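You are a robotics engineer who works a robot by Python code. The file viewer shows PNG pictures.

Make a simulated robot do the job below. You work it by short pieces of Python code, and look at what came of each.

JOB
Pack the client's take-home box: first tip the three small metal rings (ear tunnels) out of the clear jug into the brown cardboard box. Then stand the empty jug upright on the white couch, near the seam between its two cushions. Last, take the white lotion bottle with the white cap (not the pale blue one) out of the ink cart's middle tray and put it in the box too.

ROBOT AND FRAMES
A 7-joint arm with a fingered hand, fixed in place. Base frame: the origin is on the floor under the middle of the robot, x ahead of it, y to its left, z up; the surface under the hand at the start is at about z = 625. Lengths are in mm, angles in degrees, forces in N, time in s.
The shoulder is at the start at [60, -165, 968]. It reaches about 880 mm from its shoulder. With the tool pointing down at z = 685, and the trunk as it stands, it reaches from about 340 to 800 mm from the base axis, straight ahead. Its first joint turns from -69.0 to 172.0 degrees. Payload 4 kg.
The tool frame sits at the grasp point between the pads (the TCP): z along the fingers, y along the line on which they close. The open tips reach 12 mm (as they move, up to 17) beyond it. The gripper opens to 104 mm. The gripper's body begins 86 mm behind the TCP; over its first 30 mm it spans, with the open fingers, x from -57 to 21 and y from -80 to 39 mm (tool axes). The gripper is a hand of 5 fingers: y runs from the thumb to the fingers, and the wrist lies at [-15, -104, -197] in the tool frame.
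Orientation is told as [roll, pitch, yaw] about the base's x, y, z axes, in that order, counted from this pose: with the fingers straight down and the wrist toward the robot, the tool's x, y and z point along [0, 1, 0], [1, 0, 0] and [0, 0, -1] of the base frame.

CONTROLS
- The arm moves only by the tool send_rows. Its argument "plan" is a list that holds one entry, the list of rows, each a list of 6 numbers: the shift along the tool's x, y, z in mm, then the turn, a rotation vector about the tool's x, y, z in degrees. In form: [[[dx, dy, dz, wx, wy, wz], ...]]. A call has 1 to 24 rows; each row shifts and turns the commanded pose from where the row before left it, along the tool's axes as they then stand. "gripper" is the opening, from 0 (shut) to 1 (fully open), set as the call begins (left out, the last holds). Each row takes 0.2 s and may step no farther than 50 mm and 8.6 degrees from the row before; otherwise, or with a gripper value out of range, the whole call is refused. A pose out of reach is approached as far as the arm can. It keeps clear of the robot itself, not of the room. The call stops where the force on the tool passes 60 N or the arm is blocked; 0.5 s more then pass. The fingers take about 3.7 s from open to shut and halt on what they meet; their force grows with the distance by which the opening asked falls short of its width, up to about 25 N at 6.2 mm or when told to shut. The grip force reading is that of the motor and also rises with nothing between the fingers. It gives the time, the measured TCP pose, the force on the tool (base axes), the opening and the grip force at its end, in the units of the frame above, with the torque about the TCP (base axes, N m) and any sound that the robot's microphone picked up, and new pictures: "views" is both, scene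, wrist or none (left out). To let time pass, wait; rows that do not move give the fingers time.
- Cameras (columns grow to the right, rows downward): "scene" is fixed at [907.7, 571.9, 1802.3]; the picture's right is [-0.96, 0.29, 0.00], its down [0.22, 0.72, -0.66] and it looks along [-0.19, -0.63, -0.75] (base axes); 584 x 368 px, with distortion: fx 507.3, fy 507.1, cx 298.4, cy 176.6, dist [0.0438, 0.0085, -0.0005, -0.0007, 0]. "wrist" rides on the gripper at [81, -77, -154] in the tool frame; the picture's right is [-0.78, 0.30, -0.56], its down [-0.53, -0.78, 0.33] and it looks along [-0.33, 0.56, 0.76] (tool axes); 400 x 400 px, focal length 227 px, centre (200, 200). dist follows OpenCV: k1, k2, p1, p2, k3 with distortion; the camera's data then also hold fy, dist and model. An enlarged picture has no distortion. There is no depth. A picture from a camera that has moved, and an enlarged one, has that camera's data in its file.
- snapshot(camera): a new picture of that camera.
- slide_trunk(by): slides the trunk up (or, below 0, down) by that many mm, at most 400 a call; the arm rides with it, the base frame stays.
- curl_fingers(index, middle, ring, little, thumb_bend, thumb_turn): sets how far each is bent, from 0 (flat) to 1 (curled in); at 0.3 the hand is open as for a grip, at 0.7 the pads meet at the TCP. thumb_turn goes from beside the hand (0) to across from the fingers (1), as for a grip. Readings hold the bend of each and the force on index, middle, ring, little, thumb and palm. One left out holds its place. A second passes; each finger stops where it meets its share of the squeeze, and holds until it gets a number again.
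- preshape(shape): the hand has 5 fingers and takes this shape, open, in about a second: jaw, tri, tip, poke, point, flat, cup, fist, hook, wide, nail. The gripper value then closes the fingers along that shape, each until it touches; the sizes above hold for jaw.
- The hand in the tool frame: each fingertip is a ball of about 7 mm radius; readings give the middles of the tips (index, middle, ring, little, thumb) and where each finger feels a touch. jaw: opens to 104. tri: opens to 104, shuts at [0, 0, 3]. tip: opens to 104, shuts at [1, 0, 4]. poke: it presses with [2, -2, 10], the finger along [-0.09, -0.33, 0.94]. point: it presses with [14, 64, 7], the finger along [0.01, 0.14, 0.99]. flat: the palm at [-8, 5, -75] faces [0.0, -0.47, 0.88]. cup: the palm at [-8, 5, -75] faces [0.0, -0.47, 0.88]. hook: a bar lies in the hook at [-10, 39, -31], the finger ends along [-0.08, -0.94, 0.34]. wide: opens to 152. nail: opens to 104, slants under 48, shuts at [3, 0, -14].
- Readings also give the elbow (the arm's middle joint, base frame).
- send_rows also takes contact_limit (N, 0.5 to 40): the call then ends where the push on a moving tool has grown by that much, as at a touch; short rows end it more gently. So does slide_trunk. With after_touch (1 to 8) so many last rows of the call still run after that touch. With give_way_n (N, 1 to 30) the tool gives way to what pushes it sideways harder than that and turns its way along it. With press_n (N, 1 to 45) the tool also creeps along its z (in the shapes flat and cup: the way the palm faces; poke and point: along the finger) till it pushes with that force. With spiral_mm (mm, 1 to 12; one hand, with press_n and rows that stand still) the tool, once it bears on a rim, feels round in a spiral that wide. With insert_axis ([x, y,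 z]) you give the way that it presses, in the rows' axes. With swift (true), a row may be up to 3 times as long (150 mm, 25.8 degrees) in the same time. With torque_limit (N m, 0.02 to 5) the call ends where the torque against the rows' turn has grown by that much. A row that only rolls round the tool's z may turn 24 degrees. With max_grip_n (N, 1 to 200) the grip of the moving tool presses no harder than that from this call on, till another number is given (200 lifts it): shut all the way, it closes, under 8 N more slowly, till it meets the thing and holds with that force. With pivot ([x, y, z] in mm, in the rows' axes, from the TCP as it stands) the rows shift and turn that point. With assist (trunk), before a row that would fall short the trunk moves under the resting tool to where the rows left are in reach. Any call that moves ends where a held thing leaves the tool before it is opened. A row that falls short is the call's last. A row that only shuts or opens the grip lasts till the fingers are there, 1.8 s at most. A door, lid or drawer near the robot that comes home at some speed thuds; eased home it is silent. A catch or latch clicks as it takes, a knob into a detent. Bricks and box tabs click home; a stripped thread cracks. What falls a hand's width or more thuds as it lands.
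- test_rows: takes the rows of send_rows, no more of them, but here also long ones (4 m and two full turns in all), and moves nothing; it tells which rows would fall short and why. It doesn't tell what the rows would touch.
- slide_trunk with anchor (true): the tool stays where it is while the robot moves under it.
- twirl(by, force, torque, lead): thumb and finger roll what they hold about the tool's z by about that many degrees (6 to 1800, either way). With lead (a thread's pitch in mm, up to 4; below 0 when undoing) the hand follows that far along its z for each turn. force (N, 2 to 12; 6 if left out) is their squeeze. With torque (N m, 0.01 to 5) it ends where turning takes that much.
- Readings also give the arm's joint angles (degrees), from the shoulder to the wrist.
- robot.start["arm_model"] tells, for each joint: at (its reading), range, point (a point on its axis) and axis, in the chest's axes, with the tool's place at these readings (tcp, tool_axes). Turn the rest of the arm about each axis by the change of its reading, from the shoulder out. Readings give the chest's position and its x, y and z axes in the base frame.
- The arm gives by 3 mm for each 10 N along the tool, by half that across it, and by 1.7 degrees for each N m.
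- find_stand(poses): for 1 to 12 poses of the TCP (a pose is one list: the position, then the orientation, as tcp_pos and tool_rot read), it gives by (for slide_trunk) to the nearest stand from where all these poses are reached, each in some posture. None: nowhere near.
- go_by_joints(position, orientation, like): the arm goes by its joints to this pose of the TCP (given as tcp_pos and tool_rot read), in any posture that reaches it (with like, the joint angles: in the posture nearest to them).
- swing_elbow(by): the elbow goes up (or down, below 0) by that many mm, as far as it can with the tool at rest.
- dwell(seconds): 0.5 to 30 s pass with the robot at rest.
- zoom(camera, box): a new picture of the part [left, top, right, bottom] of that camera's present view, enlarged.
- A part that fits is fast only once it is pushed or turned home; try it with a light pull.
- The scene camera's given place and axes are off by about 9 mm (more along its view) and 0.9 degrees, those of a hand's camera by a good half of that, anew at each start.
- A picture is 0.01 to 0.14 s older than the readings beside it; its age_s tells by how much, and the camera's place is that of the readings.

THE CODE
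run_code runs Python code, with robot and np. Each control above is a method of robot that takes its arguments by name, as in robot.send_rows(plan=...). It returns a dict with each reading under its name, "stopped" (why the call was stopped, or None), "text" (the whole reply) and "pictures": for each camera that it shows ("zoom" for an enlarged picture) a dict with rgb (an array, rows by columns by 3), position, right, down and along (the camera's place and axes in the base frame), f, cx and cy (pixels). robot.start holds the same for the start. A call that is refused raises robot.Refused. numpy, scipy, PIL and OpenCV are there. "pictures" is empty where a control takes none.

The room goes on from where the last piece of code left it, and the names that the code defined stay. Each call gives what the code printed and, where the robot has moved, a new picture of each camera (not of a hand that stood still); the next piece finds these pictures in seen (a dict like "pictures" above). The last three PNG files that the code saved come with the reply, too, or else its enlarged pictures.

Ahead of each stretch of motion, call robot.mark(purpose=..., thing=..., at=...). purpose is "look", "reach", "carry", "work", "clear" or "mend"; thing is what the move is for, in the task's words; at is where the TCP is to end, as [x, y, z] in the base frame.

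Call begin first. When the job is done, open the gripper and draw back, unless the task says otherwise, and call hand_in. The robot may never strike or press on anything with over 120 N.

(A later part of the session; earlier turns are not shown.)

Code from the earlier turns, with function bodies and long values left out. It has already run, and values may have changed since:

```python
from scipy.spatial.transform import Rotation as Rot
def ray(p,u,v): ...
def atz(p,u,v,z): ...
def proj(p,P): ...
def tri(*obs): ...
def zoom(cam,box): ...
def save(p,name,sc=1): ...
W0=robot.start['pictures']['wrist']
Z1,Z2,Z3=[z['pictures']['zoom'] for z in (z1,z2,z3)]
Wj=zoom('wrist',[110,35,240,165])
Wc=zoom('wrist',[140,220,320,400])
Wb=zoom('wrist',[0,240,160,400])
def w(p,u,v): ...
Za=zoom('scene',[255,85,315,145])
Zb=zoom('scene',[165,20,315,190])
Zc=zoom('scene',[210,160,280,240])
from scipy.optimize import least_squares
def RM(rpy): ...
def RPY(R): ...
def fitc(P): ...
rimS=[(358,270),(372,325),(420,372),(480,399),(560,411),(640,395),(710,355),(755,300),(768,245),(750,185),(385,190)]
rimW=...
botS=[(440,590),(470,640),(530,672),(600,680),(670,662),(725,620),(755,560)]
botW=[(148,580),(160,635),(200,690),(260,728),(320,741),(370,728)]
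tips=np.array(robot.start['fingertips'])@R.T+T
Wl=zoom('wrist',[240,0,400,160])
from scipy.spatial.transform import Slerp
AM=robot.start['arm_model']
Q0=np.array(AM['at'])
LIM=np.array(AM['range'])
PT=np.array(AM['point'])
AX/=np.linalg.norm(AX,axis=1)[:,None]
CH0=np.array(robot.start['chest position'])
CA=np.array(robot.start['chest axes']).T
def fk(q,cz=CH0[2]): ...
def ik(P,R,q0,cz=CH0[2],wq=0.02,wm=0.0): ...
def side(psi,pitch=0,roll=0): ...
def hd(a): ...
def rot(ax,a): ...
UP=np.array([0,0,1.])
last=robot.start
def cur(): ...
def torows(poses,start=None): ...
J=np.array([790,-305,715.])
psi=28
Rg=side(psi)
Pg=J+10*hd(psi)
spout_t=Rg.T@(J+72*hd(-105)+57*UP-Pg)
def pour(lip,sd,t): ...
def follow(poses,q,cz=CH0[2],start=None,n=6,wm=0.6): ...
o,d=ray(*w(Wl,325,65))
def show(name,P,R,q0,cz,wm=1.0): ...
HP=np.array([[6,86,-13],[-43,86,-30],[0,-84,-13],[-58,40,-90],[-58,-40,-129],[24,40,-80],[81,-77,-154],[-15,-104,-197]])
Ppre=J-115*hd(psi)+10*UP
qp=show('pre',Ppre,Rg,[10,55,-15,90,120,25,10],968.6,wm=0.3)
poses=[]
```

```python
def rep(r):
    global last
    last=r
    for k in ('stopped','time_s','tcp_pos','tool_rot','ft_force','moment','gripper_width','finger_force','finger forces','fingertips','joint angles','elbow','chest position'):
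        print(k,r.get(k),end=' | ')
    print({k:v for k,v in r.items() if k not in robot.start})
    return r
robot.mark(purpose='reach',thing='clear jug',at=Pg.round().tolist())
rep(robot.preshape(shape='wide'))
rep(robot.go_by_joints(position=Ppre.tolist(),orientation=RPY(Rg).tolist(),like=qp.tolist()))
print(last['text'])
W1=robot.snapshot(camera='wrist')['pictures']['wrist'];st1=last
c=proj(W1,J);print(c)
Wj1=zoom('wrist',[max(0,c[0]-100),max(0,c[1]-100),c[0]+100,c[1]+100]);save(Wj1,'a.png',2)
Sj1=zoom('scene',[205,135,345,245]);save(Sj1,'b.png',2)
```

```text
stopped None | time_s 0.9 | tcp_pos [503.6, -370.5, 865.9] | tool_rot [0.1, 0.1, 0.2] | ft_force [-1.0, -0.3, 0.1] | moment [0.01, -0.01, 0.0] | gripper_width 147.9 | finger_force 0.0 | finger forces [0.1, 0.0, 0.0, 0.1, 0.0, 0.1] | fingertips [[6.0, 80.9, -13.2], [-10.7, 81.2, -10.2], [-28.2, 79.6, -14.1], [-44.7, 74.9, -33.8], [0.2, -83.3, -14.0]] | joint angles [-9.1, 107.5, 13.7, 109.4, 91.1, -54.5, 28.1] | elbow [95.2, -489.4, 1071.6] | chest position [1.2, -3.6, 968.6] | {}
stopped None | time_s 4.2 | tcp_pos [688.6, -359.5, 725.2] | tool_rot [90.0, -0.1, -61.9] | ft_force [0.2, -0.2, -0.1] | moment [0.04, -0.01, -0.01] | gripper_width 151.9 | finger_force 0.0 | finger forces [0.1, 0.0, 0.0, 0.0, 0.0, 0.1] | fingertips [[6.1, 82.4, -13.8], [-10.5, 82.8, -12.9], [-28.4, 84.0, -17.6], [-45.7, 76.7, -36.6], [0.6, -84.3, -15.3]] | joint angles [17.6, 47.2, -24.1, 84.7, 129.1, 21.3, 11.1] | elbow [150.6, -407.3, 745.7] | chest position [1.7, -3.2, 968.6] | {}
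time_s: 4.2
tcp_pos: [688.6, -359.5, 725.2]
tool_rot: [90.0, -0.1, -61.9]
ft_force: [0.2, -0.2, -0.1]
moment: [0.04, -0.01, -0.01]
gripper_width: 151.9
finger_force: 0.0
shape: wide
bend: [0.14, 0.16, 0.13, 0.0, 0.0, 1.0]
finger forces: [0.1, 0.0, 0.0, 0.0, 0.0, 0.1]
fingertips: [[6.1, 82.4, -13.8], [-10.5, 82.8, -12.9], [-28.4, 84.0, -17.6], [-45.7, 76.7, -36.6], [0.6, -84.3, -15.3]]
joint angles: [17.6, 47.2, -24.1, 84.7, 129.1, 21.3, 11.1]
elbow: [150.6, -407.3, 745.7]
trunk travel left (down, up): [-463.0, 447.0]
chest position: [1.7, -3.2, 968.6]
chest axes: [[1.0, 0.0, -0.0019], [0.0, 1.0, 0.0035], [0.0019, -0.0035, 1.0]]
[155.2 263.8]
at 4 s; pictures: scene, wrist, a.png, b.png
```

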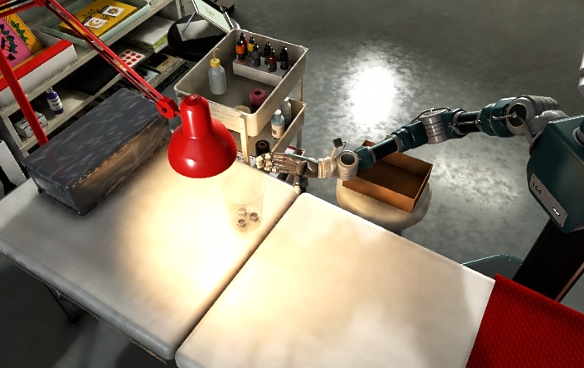

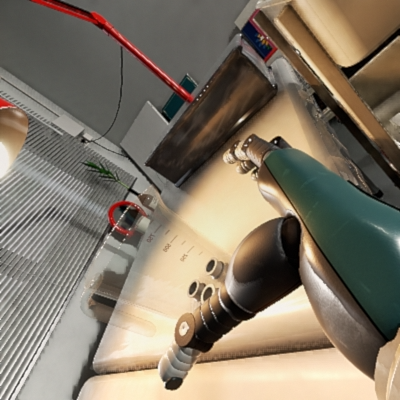

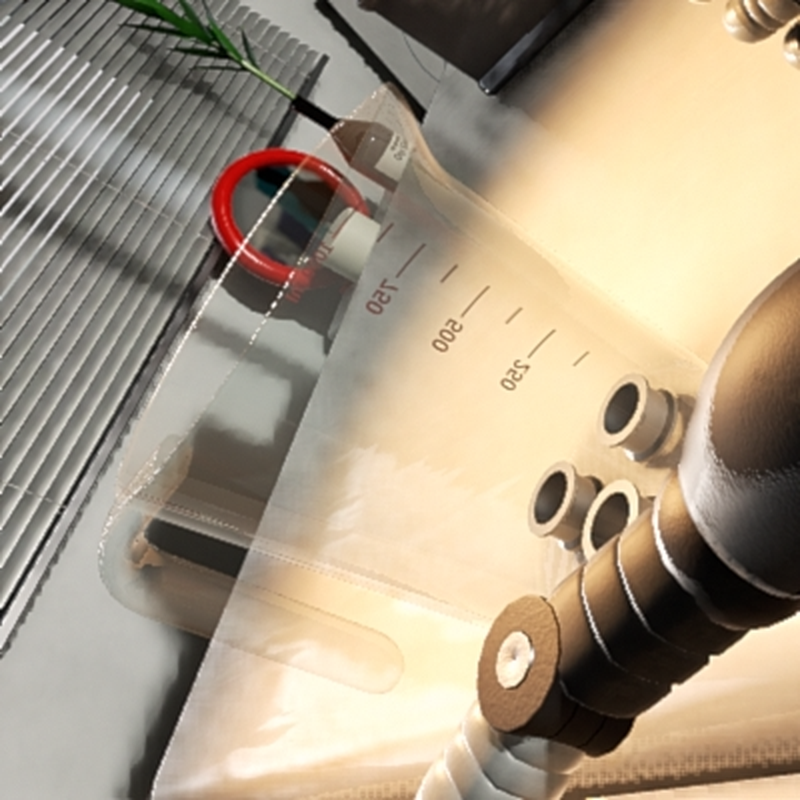

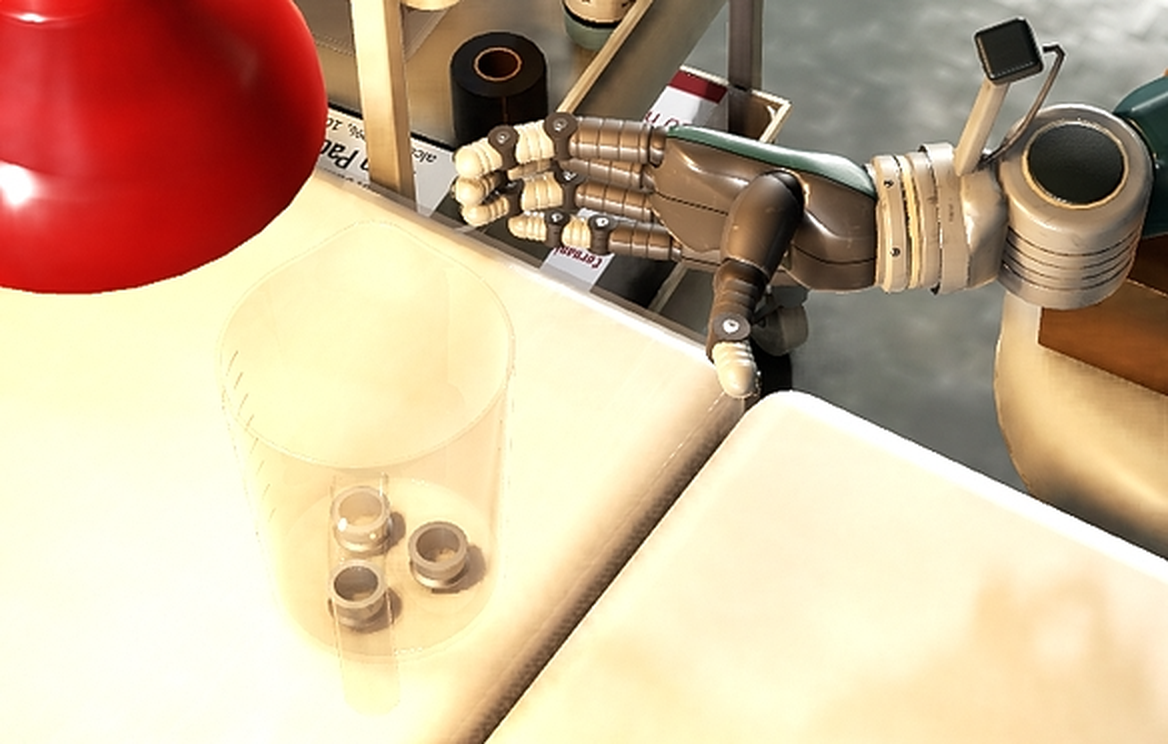

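```python
def tipsw(st): return np.array(st['fingertips'])@RM(st['tool_rot']).T+np.array(st['tcp_pos'])
print(proj(Sj1,tipsw(st1))*2, proj(W1,tipsw(st1)))
def isS(p): return abs(p['position'][2]-1802.3)<.5
def adj(p,x=None):
    x=CAL if x is None else x
    e=x[:6] if isS(p) else x[6:12]
    B=np.stack([p['right'],p['down'],p['along']],1);B2=B@Rot.from_rotvec(np.radians(e[3:])).as_matrix()
    q=dict(p);q['position']=p['position']+B@e[:3];q['right'],q['down'],q['along']=B2.T;return q
OBS={'ringA':[(Z1,280,274),w(Wj,284,531),w(Wj1,552,499)],
'ringB':[(Z1,321,255),w(Wj,265,618),w(Wj1,611,521)],
'ringC':[(Z1,282,237),w(Wj,361,620),w(Wj1,623,409)],
'spout':[(Z1,288,93),w(Wj,668,537),w(Wj1,391,85)],
'hend':[(Z1,288,335),w(Wj,125,350),w(Wj1,395,672)],
'wcap':[(Z2,307,83),w(Wc,659,583)],'bcap':[(Z2,285,120),w(Wc,595,459)],
'midc':[(Z2,367,95),w(Wc,582,748)],'lowc':[(Z2,362,229),w(Wc,311,643)],
'boxt':[(Z3,165,146),w(Wb,651,473)],'boxb':[(Z3,160,188),w(Wb,594,450)]}
t0=tipsw(robot.start);t1=tipsw(st1)
KN=[(t0[0],w(Za,970,600)),(t0[4],w(Zb,1093,450)),(t1[0],w(Sj1,470,163)),(t1[4],w(Sj1,738,381)),(t1[3],w(Sj1,522,228))]
def bundle():
    global CAL,PTS
    names=list(OBS);x0=np.r_[np.zeros(12),np.concatenate([tri(*OBS[n])[0] for n in names])]
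    def res(P,ob,x,base):
        o,d=ray(adj(ob[0],x),ob[1],ob[2]);return np.cross(P-o,d)/(base+0.0008*np.linalg.norm(P-o))
    def f(x):
        r=[x[:12]/np.array([6,6,10,.6,.6,.6,3,3,4,.35,.35,.35])]
        for i,n in enumerate(names):
            for ob in OBS[n]: r.append(res(x[12+3*i:15+3*i],ob,x,4 if n in('hend','lowc') else 0.8))
        for P,ob in KN: r.append(res(P,ob,x,1.2))
        return np.concatenate(r)
    r=least_squares(f,x0,loss='soft_l1');CAL=r.x[:12];print('cal',CAL.round(2).tolist(),'cost',r.cost)
    PTS={n:r.x[12+3*i:15+3*i] for i,n in enumerate(names)}
    for n in names: print(n,tri(*[(adj(o[0]),o[1],o[2]) for o in OBS[n]]))
bundle()
for z in (768,772,776):
    print(z,fitc([atz(*w(adj(Zc),*q),z) for q in rimS]),fitc([atz(*w(adj(Wj),*q),z) for q in rimW]))
for z in (622,626,630):
    print(z,fitc([atz(*w(adj(Zc),*q),z) for q in botS]),fitc([atz(*w(adj(Wj),*q),z) for q in botW]))
Wt=zoom('wrist',[140,330,210,400]);Wi=zoom('wrist',[210,120,280,190])
save(Wt,'a.png',2);save(Wi,'b.png',2);print(proj(adj(Wt),t1[4])*2,proj(adj(Wi),t1[:4])*2)
```

```text
[[485.6 151.5]
 [485.5 178.4]
 [493.8 199.4]
 [538.6 212.2]
 [762.9 367.5]] [[229.5 161.7]
 [241.1 171.6]
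 [257.1 179. ]
 [283.2 186.7]
 [172.9 366. ]]
cal [2.72, 0.77, -14.65, 0.22, 0.28, -0.36, -1.28, 1.33, 5.36, -0.57, 0.16, 0.34] cost 6.309742260729021
ringA (array([ 802.1, -294.2,  645.1]), [0.7, 0.4, 0.6])
ringB (array([ 764.4, -304.8,  644.9]), [0.2, 0.6, 0.4])
ringC (array([ 791.7, -332.7,  644.6]), [0.9, 1.0, 0.2])
spout (array([ 766.9, -380. ,  771.2]), [0.1, 0.5, 0.6])
hend (array([ 810. , -221.4,  659. ]), [1.3, 0.3, 1.5])
wcap (array([ 510.3, -868.2,  569.6]), [0.4, 0.4])
bcap (array([ 557. , -808.1,  566.9]), [0.5, 0.5])
midc (array([ 422.8, -877.7,  519.8]), [0.3, 0.3])
lowc (array([ 424.2, -878.7,  258. ]), [1.5, 1.5])
boxt (array([ 426.1, -454.5,  567.5]), [0.2, 0.2])
boxb (array([ 426.6, -453.7,  499.6]), [0.1, 0.1])
768 (array([ 785. , -313.7,   59.3]), np.float64(0.7)) (array([ 792.5, -310.8,   59.3]), np.float64(1.2))
772 (array([ 785.5, -310.3,   59.1]), np.float64(0.7)) (array([ 786.6, -310.4,   58.3]), np.float64(1.1))
776 (array([ 786. , -306.9,   58.8]), np.float64(0.7)) (array([ 780.7, -310.1,   57.4]), np.float64(1.1))
622 (array([ 785.3, -315.5,   50.3]), np.float64(0.4)) (array([ 789.7, -310.1,   49.5]), np.float64(0.4))
626 (array([ 785.7, -312.5,   50.1]), np.float64(0.4)) (array([ 786. , -309.9,   49. ]), np.float64(0.4))
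630 (array([ 786.2, -309.5,   50. ]), np.float64(0.4)) (array([ 782.3, -309.7,   48.5]), np.float64(0.3))
[395.6 426.7] [[237.4 420.9]
 [373.1 537.4]
 [560.4 622.8]
 [867.5 710.7]]
at 4 s; pictures: a.png, b.png
```

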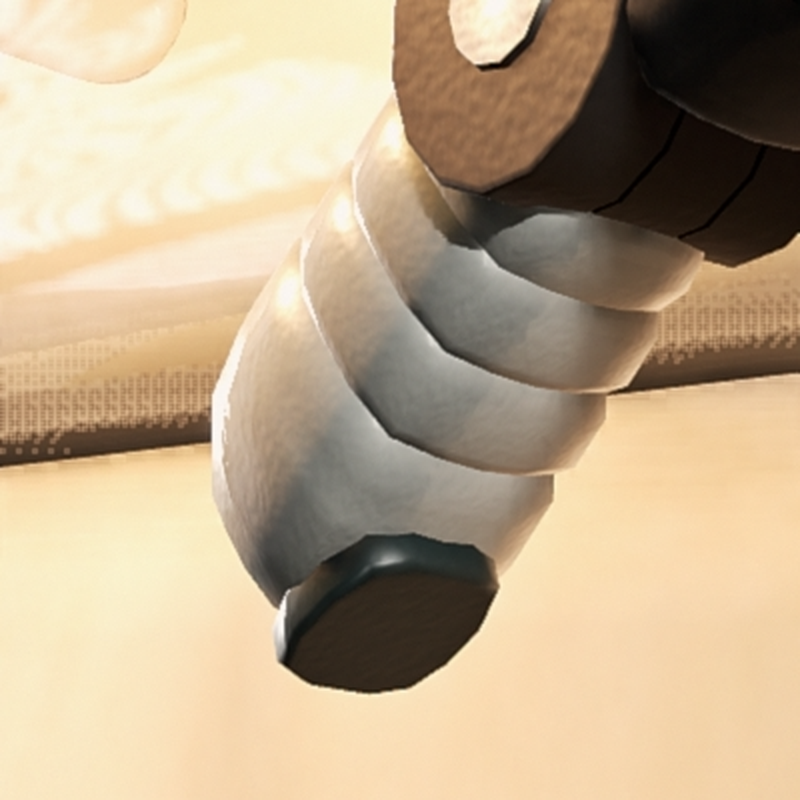

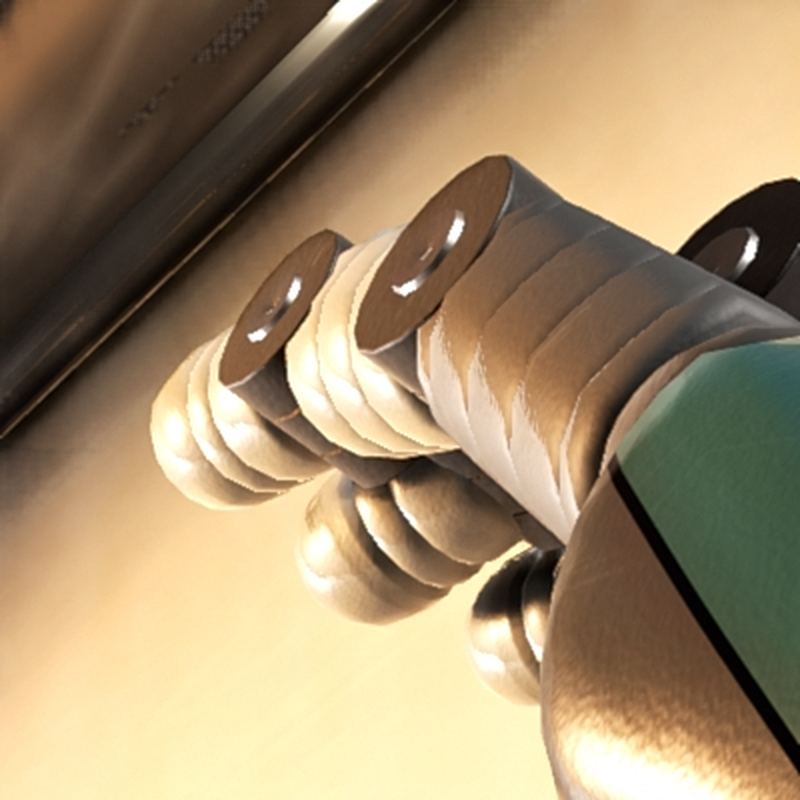

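```python
KN+= [(t1[4],w(Wt,385,450)),(t1[0],w(Wi,236,425)),(t1[1],w(Wi,380,543)),(t1[2],w(Wi,550,625))]
def line(P1,R1,n,start=None,ease=True):
    P,R=start if start is not None else cur();sl=Slerp([0,1],Rot.from_matrix([R,R1]));out=[]
    for s_ in np.linspace(0,1,n+1)[1:]:
        if ease: s_=0.5*s_+0.5*(3*s_**2-2*s_**3)
        out.append((P+(np.array(P1)-P)*s_,sl(min(s_,1)).as_matrix()))
    return out
CMD=(Ppre,Rg)
def go(poses,**k):
    global CMD
    r=robot.send_rows(plan=[torows(poses,CMD)],**k);rep(r)
    CMD=poses[-1] if r['stopped'] is None else cur()
    return r
J=np.array([786,-310.3,712.]);Pg=J+8*hd(psi)
robot.mark(purpose='reach',thing='clear jug',at=Pg.round().tolist())
go(line(Pg,Rg,7,CMD))
go([CMD]*2,gripper=0.0,max_grip_n=18)
print(last['text'])
Sj2=zoom('scene',[205,135,345,245]);save(Sj2,'b.png',2)
```

```text
stopped None | time_s 6.7 | tcp_pos [794.0, -307.9, 712.4] | tool_rot [90.0, -0.1, -61.9] | ft_force [-0.2, 0.9, 0.3] | moment [0.02, 0.03, 0.03] | gripper_width 151.6 | finger_force 0.0 | finger forces [0.0, 0.1, 0.1, 0.1, 0.1, 0.0] | fingertips [[6.1, 82.4, -13.8], [-10.5, 82.8, -12.9], [-28.4, 84.0, -17.6], [-45.7, 76.7, -36.6], [0.1, -83.7, -15.5]] | joint angles [35.5, 29.0, -25.9, 60.0, 114.6, 14.3, 13.2] | elbow [248.9, -322.2, 733.3] | chest position [2.0, -1.8, 967.3] | {"joints allow a turn about the tool's z of": [0.0, 0.0]}
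stopped None | time_s 10.2 | tcp_pos [795.8, -307.3, 713.5] | tool_rot [90.0, -0.2, -61.9] | ft_force [-0.2, 0.4, 0.9] | moment [-0.05, -0.01, -0.03] | gripper_width 115.4 | finger_force 17.8 | finger forces [2.7, 11.5, 0.1, 1.2, 15.2, 0.0] | fingertips [[6.5, 56.3, 1.8], [-10.5, 52.3, 4.0], [-26.1, 55.2, 1.1], [-41.7, 50.9, -16.1], [-1.7, -75.3, -8.8]] | joint angles [35.6, 28.9, -25.7, 59.7, 114.1, 14.1, 13.4] | elbow [248.9, -322.2, 733.3] | chest position [1.9, -1.7, 967.3] | {'mean force': [-0.31, -0.12, -0.04], 'touch': [[5.3, 49.8, 2.6], [-11.3, 49.4, 3.2], None, [-43.0, 40.0, -26.7], [-2.7, -50.3, -29.9]], "joints allow a turn about the tool's z of": [0.0, 0.0]}
time_s: 10.2
tcp_pos: [795.8, -307.3, 713.5]
tool_rot: [90.0, -0.2, -61.9]
ft_force: [-0.2, 0.4, 0.9]
mean force: [-0.31, -0.12, -0.04]
moment: [-0.05, -0.01, -0.03]
gripper_width: 115.4
finger_force: 17.8
shape: wide
bend: [0.34, 0.35, 0.34, 0.38, 0.0, 1.0]
finger forces: [2.7, 11.5, 0.1, 1.2, 15.2, 0.0]
fingertips: [[6.5, 56.3, 1.8], [-10.5, 52.3, 4.0], [-26.1, 55.2, 1.1], [-41.7, 50.9, -16.1], [-1.7, -75.3, -8.8]]
touch: [[5.3, 49.8, 2.6], [-11.3, 49.4, 3.2], -, [-43.0, 40.0, -26.7], [-2.7, -50.3, -29.9]]
joint angles: [35.6, 28.9, -25.7, 59.7, 114.1, 14.1, 13.4]
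elbow: [248.9, -322.2, 733.3]
joints allow a turn about the tool's z of: [0.0, 0.0]
trunk travel left (down, up): [-463.0, 447.0]
chest position: [1.9, -1.7, 967.3]
chest axes: [[1.0, 0.0002, -0.0027], [-0.0002, 1.0, 0.0028], [0.0027, -0.0028, 1.0]]
at 10 s; pictures: scene, wrist, b.png
```

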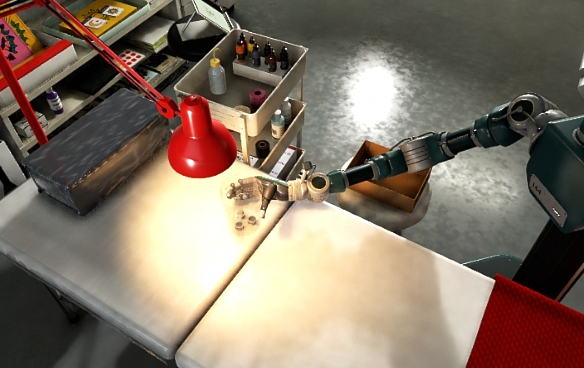

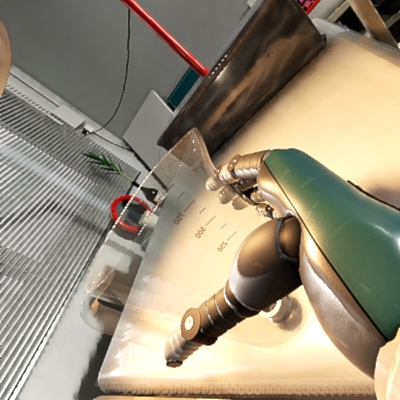

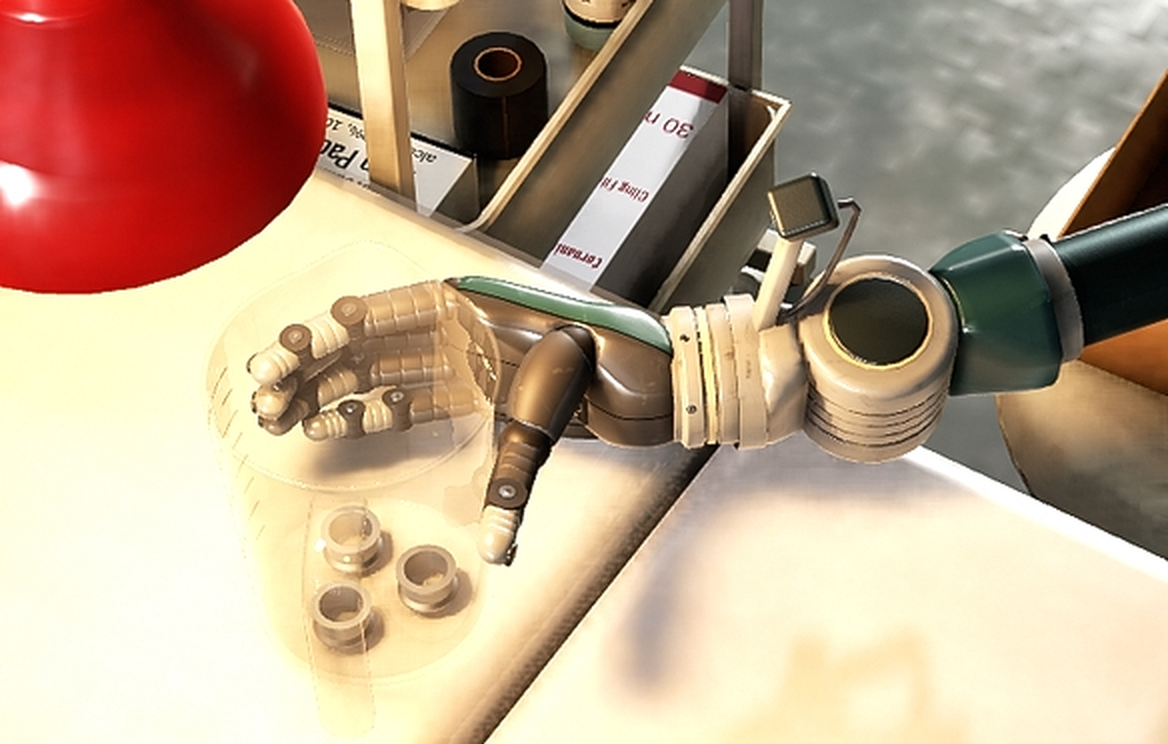

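```python
Wg0=zoom('wrist',[60,110,320,370]);stg=last
BOX=np.array([atz(adj(Z3),*q,567.5) for q in [(165,146),(232,46),(440,122),(385,231)]]);BC=BOX.mean(0);print(BOX,BC)
robot.mark(purpose='carry',thing='clear jug with the rings, to the box',at=[305,-415,690])
go(line(Pg+[-8,-2,38],Rg,5,CMD))
print(last['touch'])
Wg1=zoom('wrist',[60,110,320,370]);st3=last
save(Wg0,'a.png',2);save(Wg1,'b.png',2)
Sj3=zoom('scene',[205,135,345,245]);save(Sj3,'c.png',2)
```

```text
[[ 426.  -454.4  567.5]
 [ 299.8 -576.9  567.5]
 [ 127.  -402.8  567.5]
 [ 251.  -280.4  567.5]] [ 275.9 -428.6  567.5]
stopped None | time_s 11.7 | tcp_pos [786.4, -309.2, 751.8] | tool_rot [90.0, -0.2, -61.9] | ft_force [-0.7, 0.0, 0.2] | moment [0.0, 0.01, 0.02] | gripper_width 74.8 | finger_force 5.7 | finger forces [0.1, 0.2, 0.0, 0.0, 0.6, 0.1] | fingertips [[6.7, 41.6, 4.5], [-11.3, 26.2, 3.8], [-27.1, 52.7, 1.2], [-42.0, 49.1, -15.1], [-0.4, -49.8, 4.2]] | joint angles [37.7, 36.3, -34.0, 68.3, 135.0, 20.5, 1.7] | elbow [246.4, -357.4, 753.9] | chest position [1.8, -2.0, 967.3] | {'touch': [None, [-10.9, 20.5, 7.0], None, None, [-3.1, -47.1, 10.4]], "joints allow a turn about the tool's z of": [10.0, 0.0]}
[None, [-10.9, 20.5, 7.0], None, None, [-3.1, -47.1, 10.4]]
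at 12 s; pictures: scene, wrist, a.png, b.png, c.png
```

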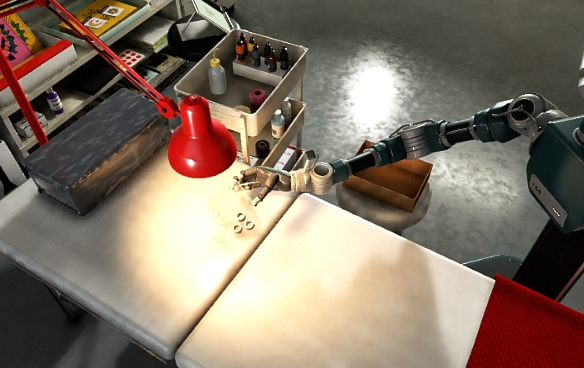

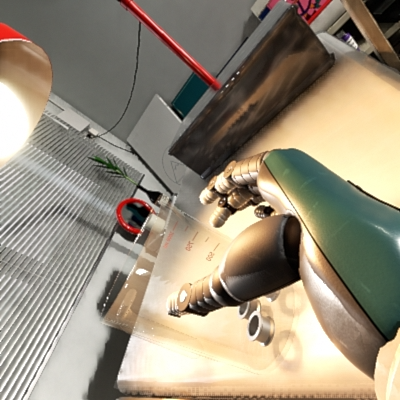

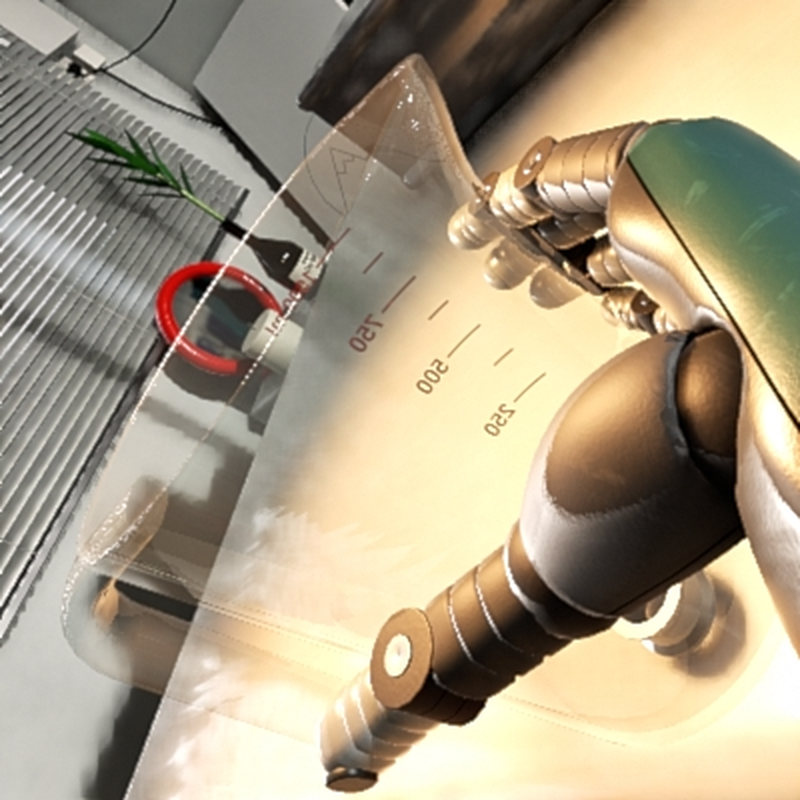

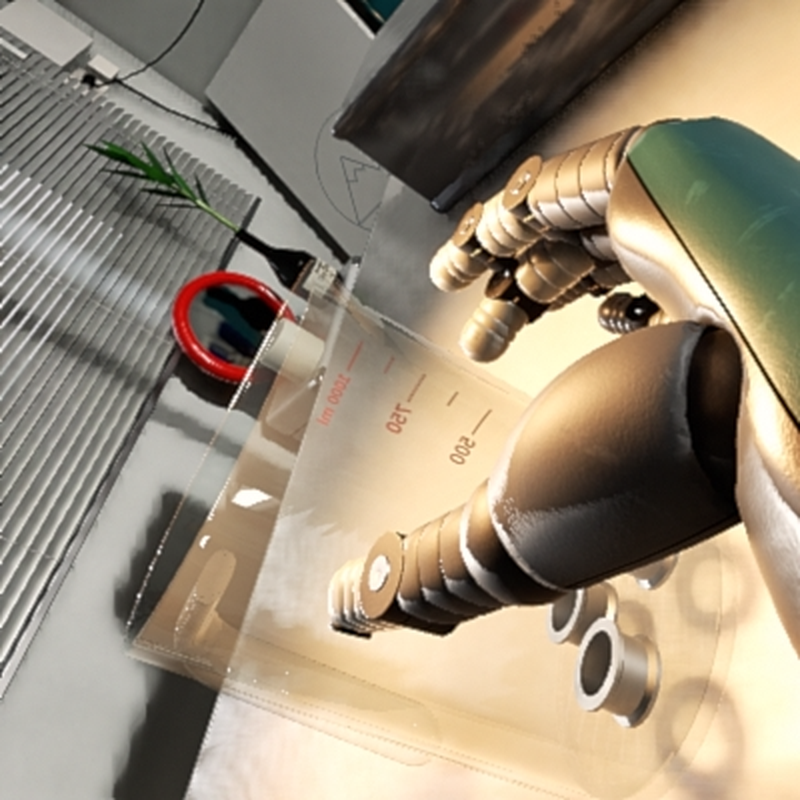

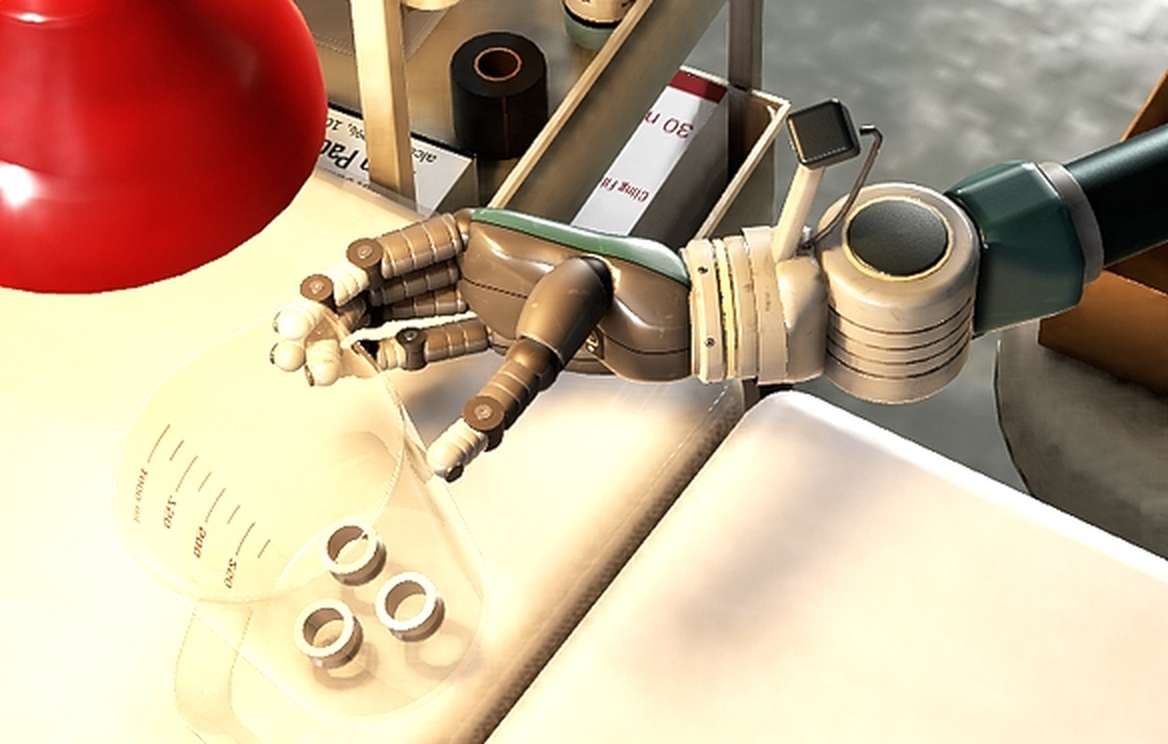

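```python
robot.mark(purpose='mend',thing='clear jug',at=CMD[0].round().tolist())
go([CMD]*3,gripper=1.0)
Sj4=zoom('scene',[175,150,315,260]);save(Sj4,'c.png',2)
```

```text
stopped None | time_s 13.2 | tcp_pos [785.3, -307.6, 751.3] | tool_rot [90.0, -0.2, -61.9] | ft_force [0.4, -0.4, 0.2] | moment [-0.01, -0.02, 0.01] | gripper_width 151.4 | finger_force 0.1 | finger forces [0.0, 0.0, 0.0, 0.1, 0.1, 0.1] | fingertips [[6.2, 83.5, -14.4], [-10.7, 82.9, -12.9], [-26.8, 82.1, -17.4], [-46.3, 77.9, -37.4], [-0.4, -84.0, -15.0]] | joint angles [37.6, 36.3, -34.0, 68.3, 134.9, 20.4, 1.8] | elbow [243.1, -360.1, 754.9] | chest position [2.0, -2.0, 967.3] | {'mean force': [-0.28, -0.09, 0.15], "joints allow a turn about the tool's z of": [10.0, 0.0]}
at 13 s; pictures: scene, wrist, c.png
```

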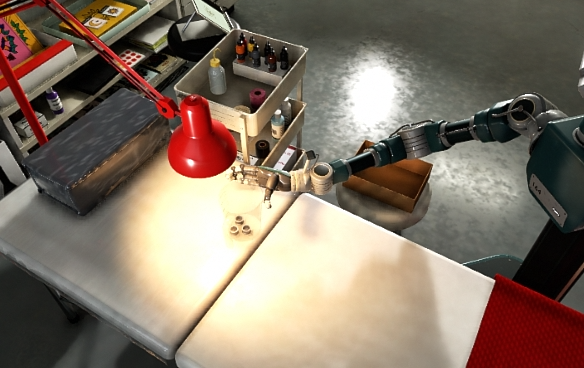

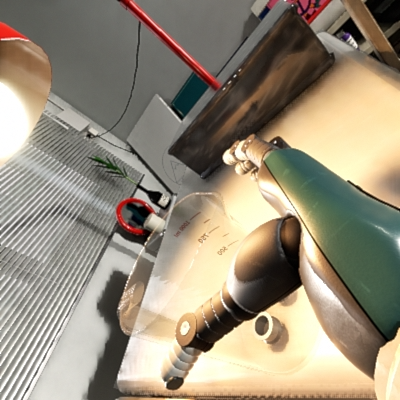

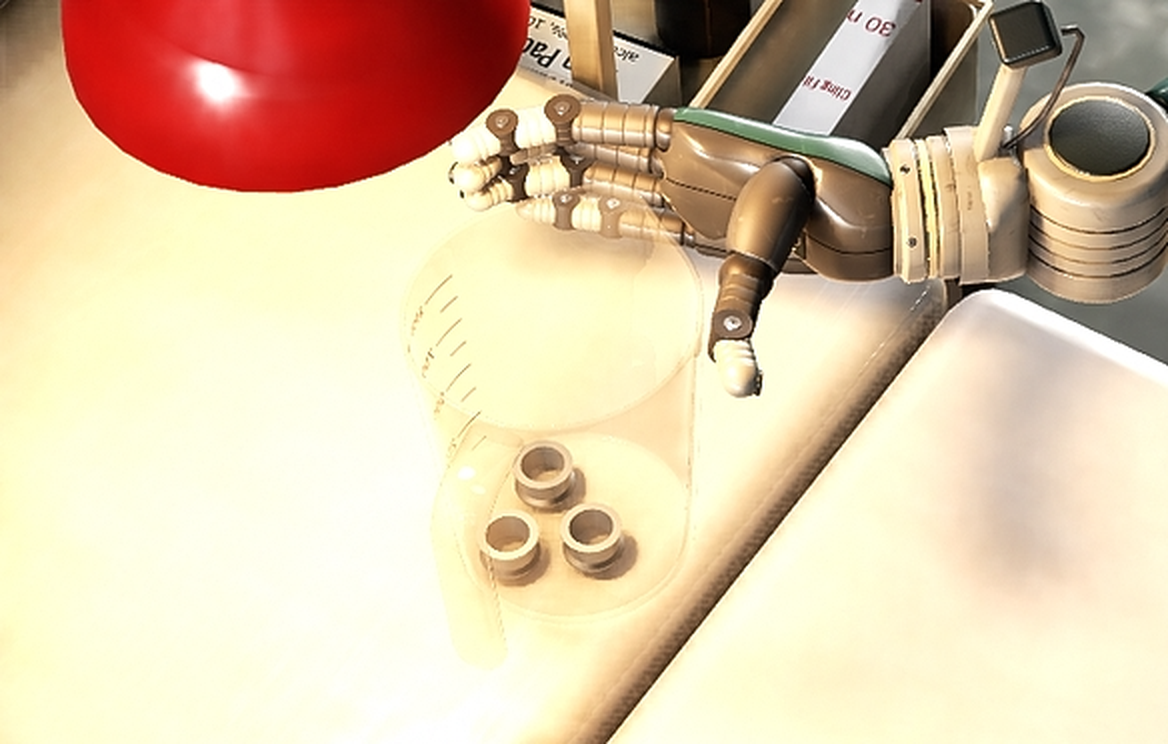

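```python
bundle()
def tool(P,st): return RM(st['tool_rot']).T@(np.array(P)-st['tcp_pos'])
rim2=[(207,375),(222,425),(270,468),(350,490),(430,474),(482,430),(502,370),(480,308),(240,305)]
c,e=fitc([atz(*w(adj(Sj2),*q),772) for q in rim2]);print('rim at grip',c,e,tool([c[0],c[1],772],stg))
rg=np.array([atz(*w(adj(Sj2),*q),645) for q in [(341,607),(427,570),(351,530)]]);print(rg, rg.mean(0)-np.mean([PTS['ring'+k] for k in 'ABC'],0))
for n,a,b in [('thumbIP',w(Sj1,731,325),w(Wt,495,10)),('idxDIP',w(Sj1,504,137),w(Wi,274,308)),('idxPIP',w(Sj1,560,124),w(Wi,428,253))]:
    P,e=tri((adj(a[0]),*a[1:]),(adj(b[0]),*b[1:]));print(n,tool(P,st1),e)
for n,q,x in [('idx mcp',(665,140),15),('palm',(680,190),-5),('palm2',(715,200),-5),('thumb base',(780,185),15),('thumb mid',(745,245),12)]:
    print(n,tool(atz(*w(adj(Sj1),*q),725+x),st1))
st4=last
Sj4=zoom('scene',[205,175,280,250]);save(Sj4,'a.png',2)
Wj4=zoom('wrist',[105,170,325,390]);save(Wj4,'b.png',2)
Sh4=zoom('scene',[225,155,305,215]);save(Sh4,'c.png',2)
```

```text
cal [2.92, 0.96, -14.31, 0.23, 0.27, -0.34, -0.97, 0.69, 6.0, -0.65, 0.15, 0.33] cost 6.682947399663326
ringA (array([ 802.2, -294.7,  645. ]), [0.7, 0.4, 0.5])
ringB (array([ 764.5, -305.2,  644.8]), [0.2, 0.5, 0.4])
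ringC (array([ 791.7, -333.1,  644.5]), [0.9, 1.0, 0.2])
spout (array([ 767. , -380.4,  771. ]), [0.2, 0.5, 0.6])
hend (array([ 810.1, -221.9,  658.9]), [1.3, 0.3, 1.5])
wcap (array([ 510.3, -868.4,  569.7]), [0.4, 0.4])
bcap (array([ 557.1, -808.4,  567. ]), [0.5, 0.5])
midc (array([ 422.8, -878.2,  519.7]), [0.3, 0.3])
lowc (array([ 423.8, -880.4,  256.5]), [1.6, 1.6])
boxt (array([ 426.4, -454.7,  567.6]), [0.3, 0.3])
boxb (array([ 426.8, -454. ,  499.5]), [0.0, 0.0])
rim at grip [ 791.4 -301.3   58.8] 2.0 [58.5 -7.2 -1.1]
[[ 811.6 -284.7  645. ]
 [ 772.6 -293.2  645. ]
 [ 798.8 -323.2  645. ]] [ 8.1 10.5  0.4]
thumbIP [  9.4 -66.6 -28. ] [0.0, 0.0]
idxDIP [ 15.2  75.7 -30.5] [0.1, 0.1]
idxPIP [ 17.3  62.8 -51.9] [0.1, 0.1]
idx mcp [ 14.8  25.6 -79.3]
palm [ -5.2  13.2 -76.2]
palm2 [ -5.2  -1.8 -82.9]
thumb base [ 14.8 -28.3 -95.8]
thumb mid [ 11.9 -40.5 -62.4]
at 13 s; pictures: a.png, b.png, c.png
```

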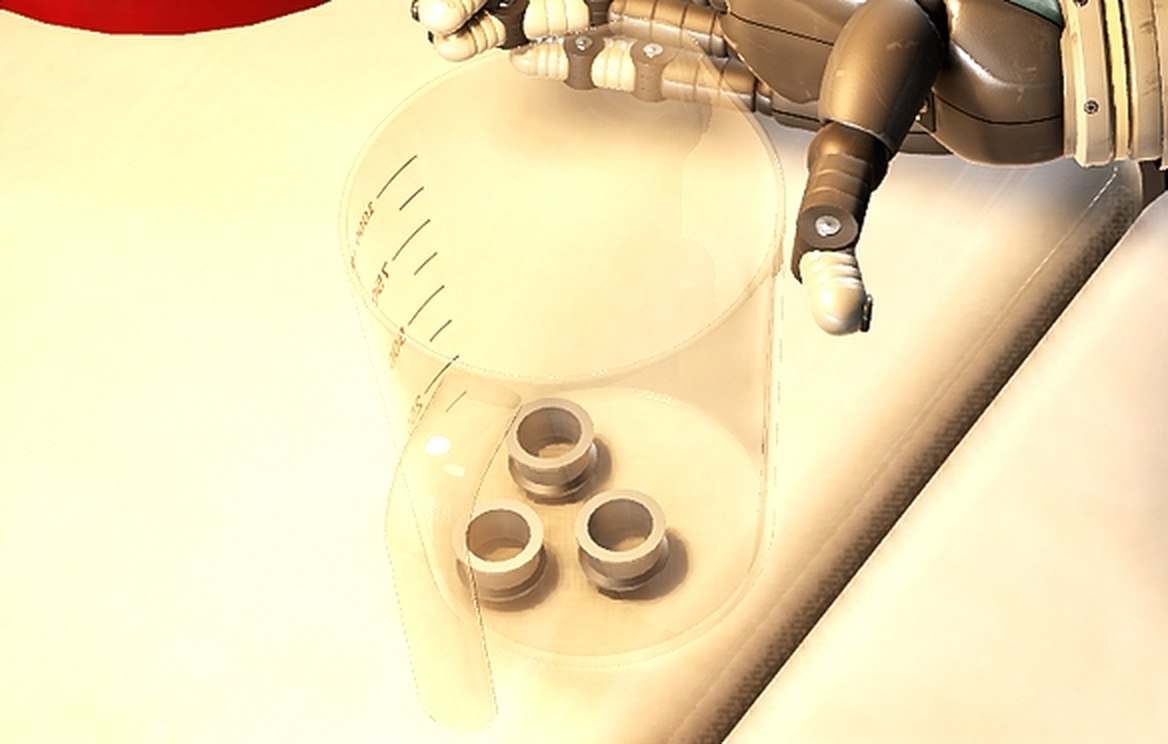

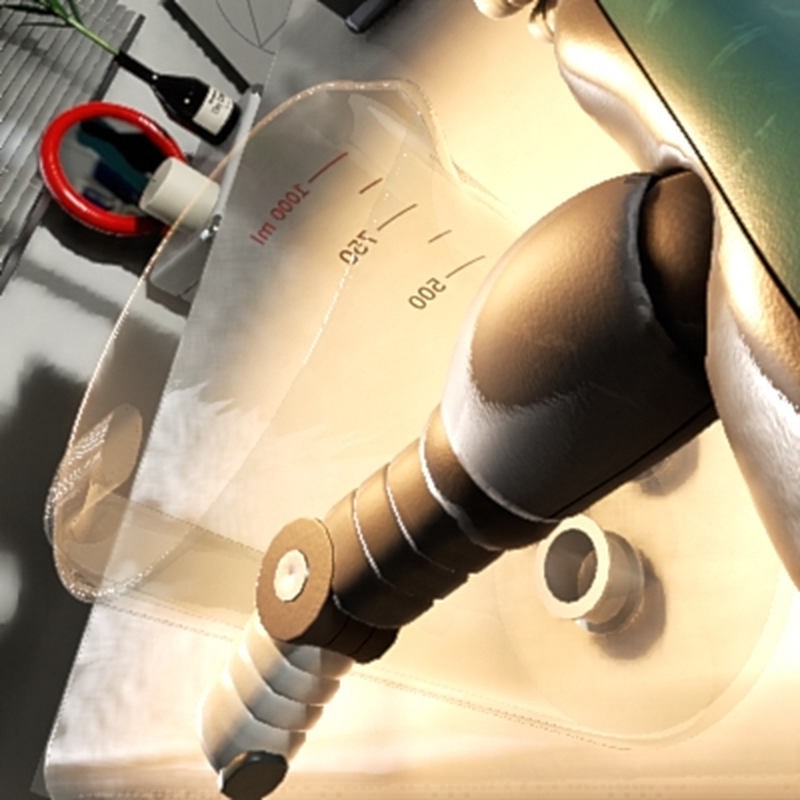

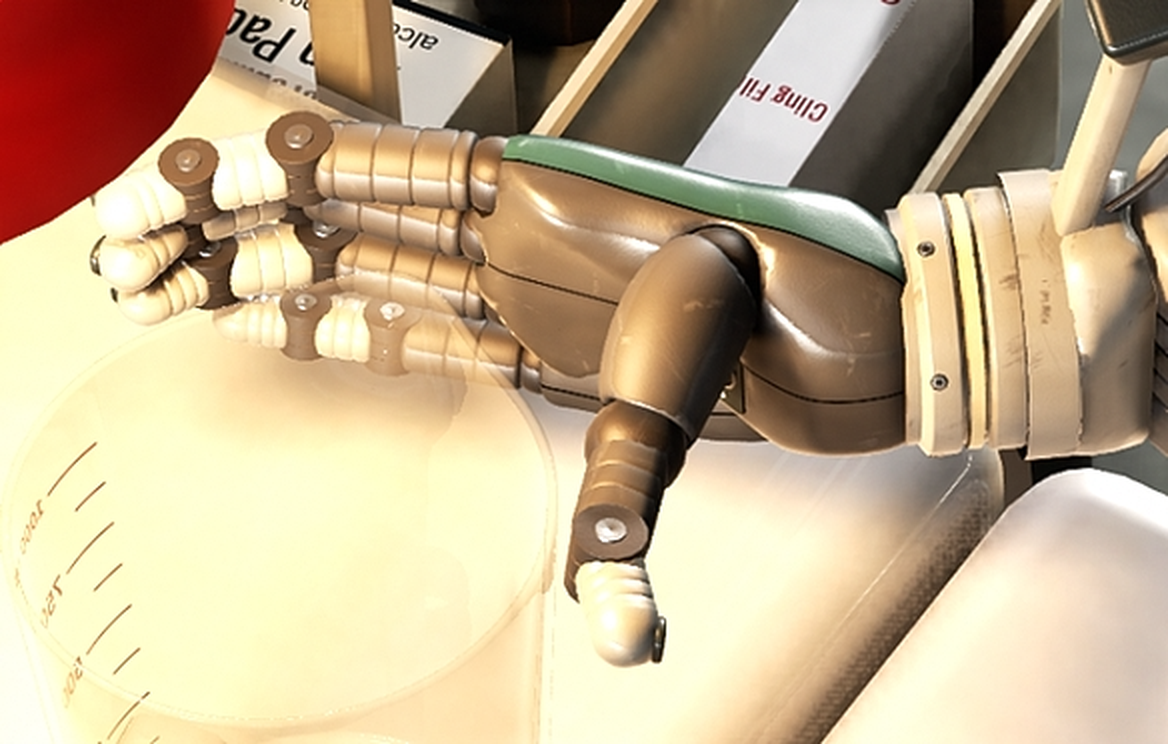

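```python
rim4=[(340,215),(355,280),(400,335),(470,370),(560,383),(650,368),(725,325),(772,265),(785,200),(365,135),(430,75)]
c,e=fitc([atz(*w(adj(Sj4),*q),772) for q in rim4]);print('rim',c,e)
print('bot',fitc([atz(*w(adj(Sj4),*q),627) for q in [(425,570),(470,632),(530,660),(600,667),(680,648),(740,603),(770,545)]]))
J2=np.array([c[0],c[1],0]);he=atz(*w(adj(Sj4),463,715),659);print(he,np.degrees(np.arctan2(*(he-J2)[1::-1])))
W4=robot.snapshot(camera='wrist')['pictures']['wrist']
Wl4=zoom('wrist',[0,20,160,180]);save(Wl4,'a.png',2)
def down(yaw): return RM([0,0,yaw])
rng=np.random.default_rng(0)
for al in (100,115,135,160):
    P=J2+57*hd(al)+742*UP;R=down(al-180)
    print('alpha',al)
    for q0 in ([20,70,-10,60,60,-70,0],[40,40,-30,60,-100,70,-100],[40,40,-30,60,160,70,-100],[80,50,-90,60,160,70,-100]):
        show('  ',P,R,q0,968)
```

```text
rim [ 797.8 -282.9   60.1] 1.3
bot (array([ 799.2, -284.6,   51.2]), np.float64(0.3))
[ 851.7 -208.   659. ] 54.27839030488148
alpha 100
   [ 788. -227.  742.] q [ 86.  -0. -54.   7.  17. -84.  88.] err 28.6 elbow [ 400. -147.  953.] wrist [ 720. -130.  939.]
   [ 788. -227.  742.] q [  88.    0.  -95.    7. -122.   83.  -90.] err 28.7 elbow [ 400. -147.  953.] wrist [ 719. -129.  939.]
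   [ 788. -227.  742.] q [ 84.  -4.  15.   7. 128.  83. -96.] err 28.7 elbow [ 400. -147.  953.] wrist [ 719. -129.  939.]
   [ 788. -227.  742.] q [ 84.  -4.  11.   7. 132.  83. -96.] err 28.7 elbow [ 400. -147.  953.] wrist [ 719. -129.  939.]
alpha 115
   [ 774. -231.  742.] q [ 81.   5. -49.  20.  13. -84.  75.] err 0.0 elbow [ 398. -182.  929.] wrist [ 716. -143.  939.]
   [ 774. -231.  742.] q [  88.    8.  -94.   20. -123.   80.  -99.] err 0.0 elbow [ 399. -190.  955.] wrist [ 716. -143.  939.]
   [ 774. -231.  742.] q [  78.   -4.   14.   20.  132.   81. -115.] err 0.0 elbow [ 396. -144.  917.] wrist [ 716. -143.  939.]
   [ 774. -231.  742.] q [  78.   -4.   11.   20.  135.   81. -115.] err 0.0 elbow [ 396. -146.  917.] wrist [ 716. -143.  939.]
alpha 135
   [ 757. -243.  742.] q [ 69.  18. -41.  51.  14. -87.  58.] err 0.0 elbow [ 371. -258.  865.] wrist [ 673. -179.  939.]
   [ 757. -243.  742.] q [  87.   26.  -90.   51. -127.   76. -105.] err 0.0 elbow [ 374. -295.  953.] wrist [ 673. -179.  939.]
   [ 757. -243.  742.] q [  63.   -3.   11.   51.  146.   83. -145.] err 0.0 elbow [ 372. -149.  833.] wrist [ 673. -179.  939.]
   [ 757. -243.  742.] q [  63.   -3.   11.   51.  146.   83. -145.] err 0.0 elbow [ 372. -149.  833.] wrist [ 673. -179.  939.]
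alpha 160
   [ 744. -263.  742.] q [ 63.  27. -37.  62.  27. -79.  34.] err 0.0 elbow [ 342. -309.  844.] wrist [ 641. -242.  939.]
   [ 744. -263.  742.] q [  83.   37.  -81.   62. -125.   65. -130.] err 0.0 elbow [ 341. -355.  935.] wrist [ 641. -242.  939.]
   [ 744. -263.  742.] q [  58.    1.   11.   61.  164.   82. -172.] err 8.1 elbow [ 359. -178.  804.] wrist [ 644. -235.  939.]
   [ 744. -263.  742.] q [  58.    1.   11.   61.  164.   82. -172.] err 8.1 elbow [ 359. -178.  804.] wrist [ 644. -235.  939.]
at 13 s; pictures: a.png
```

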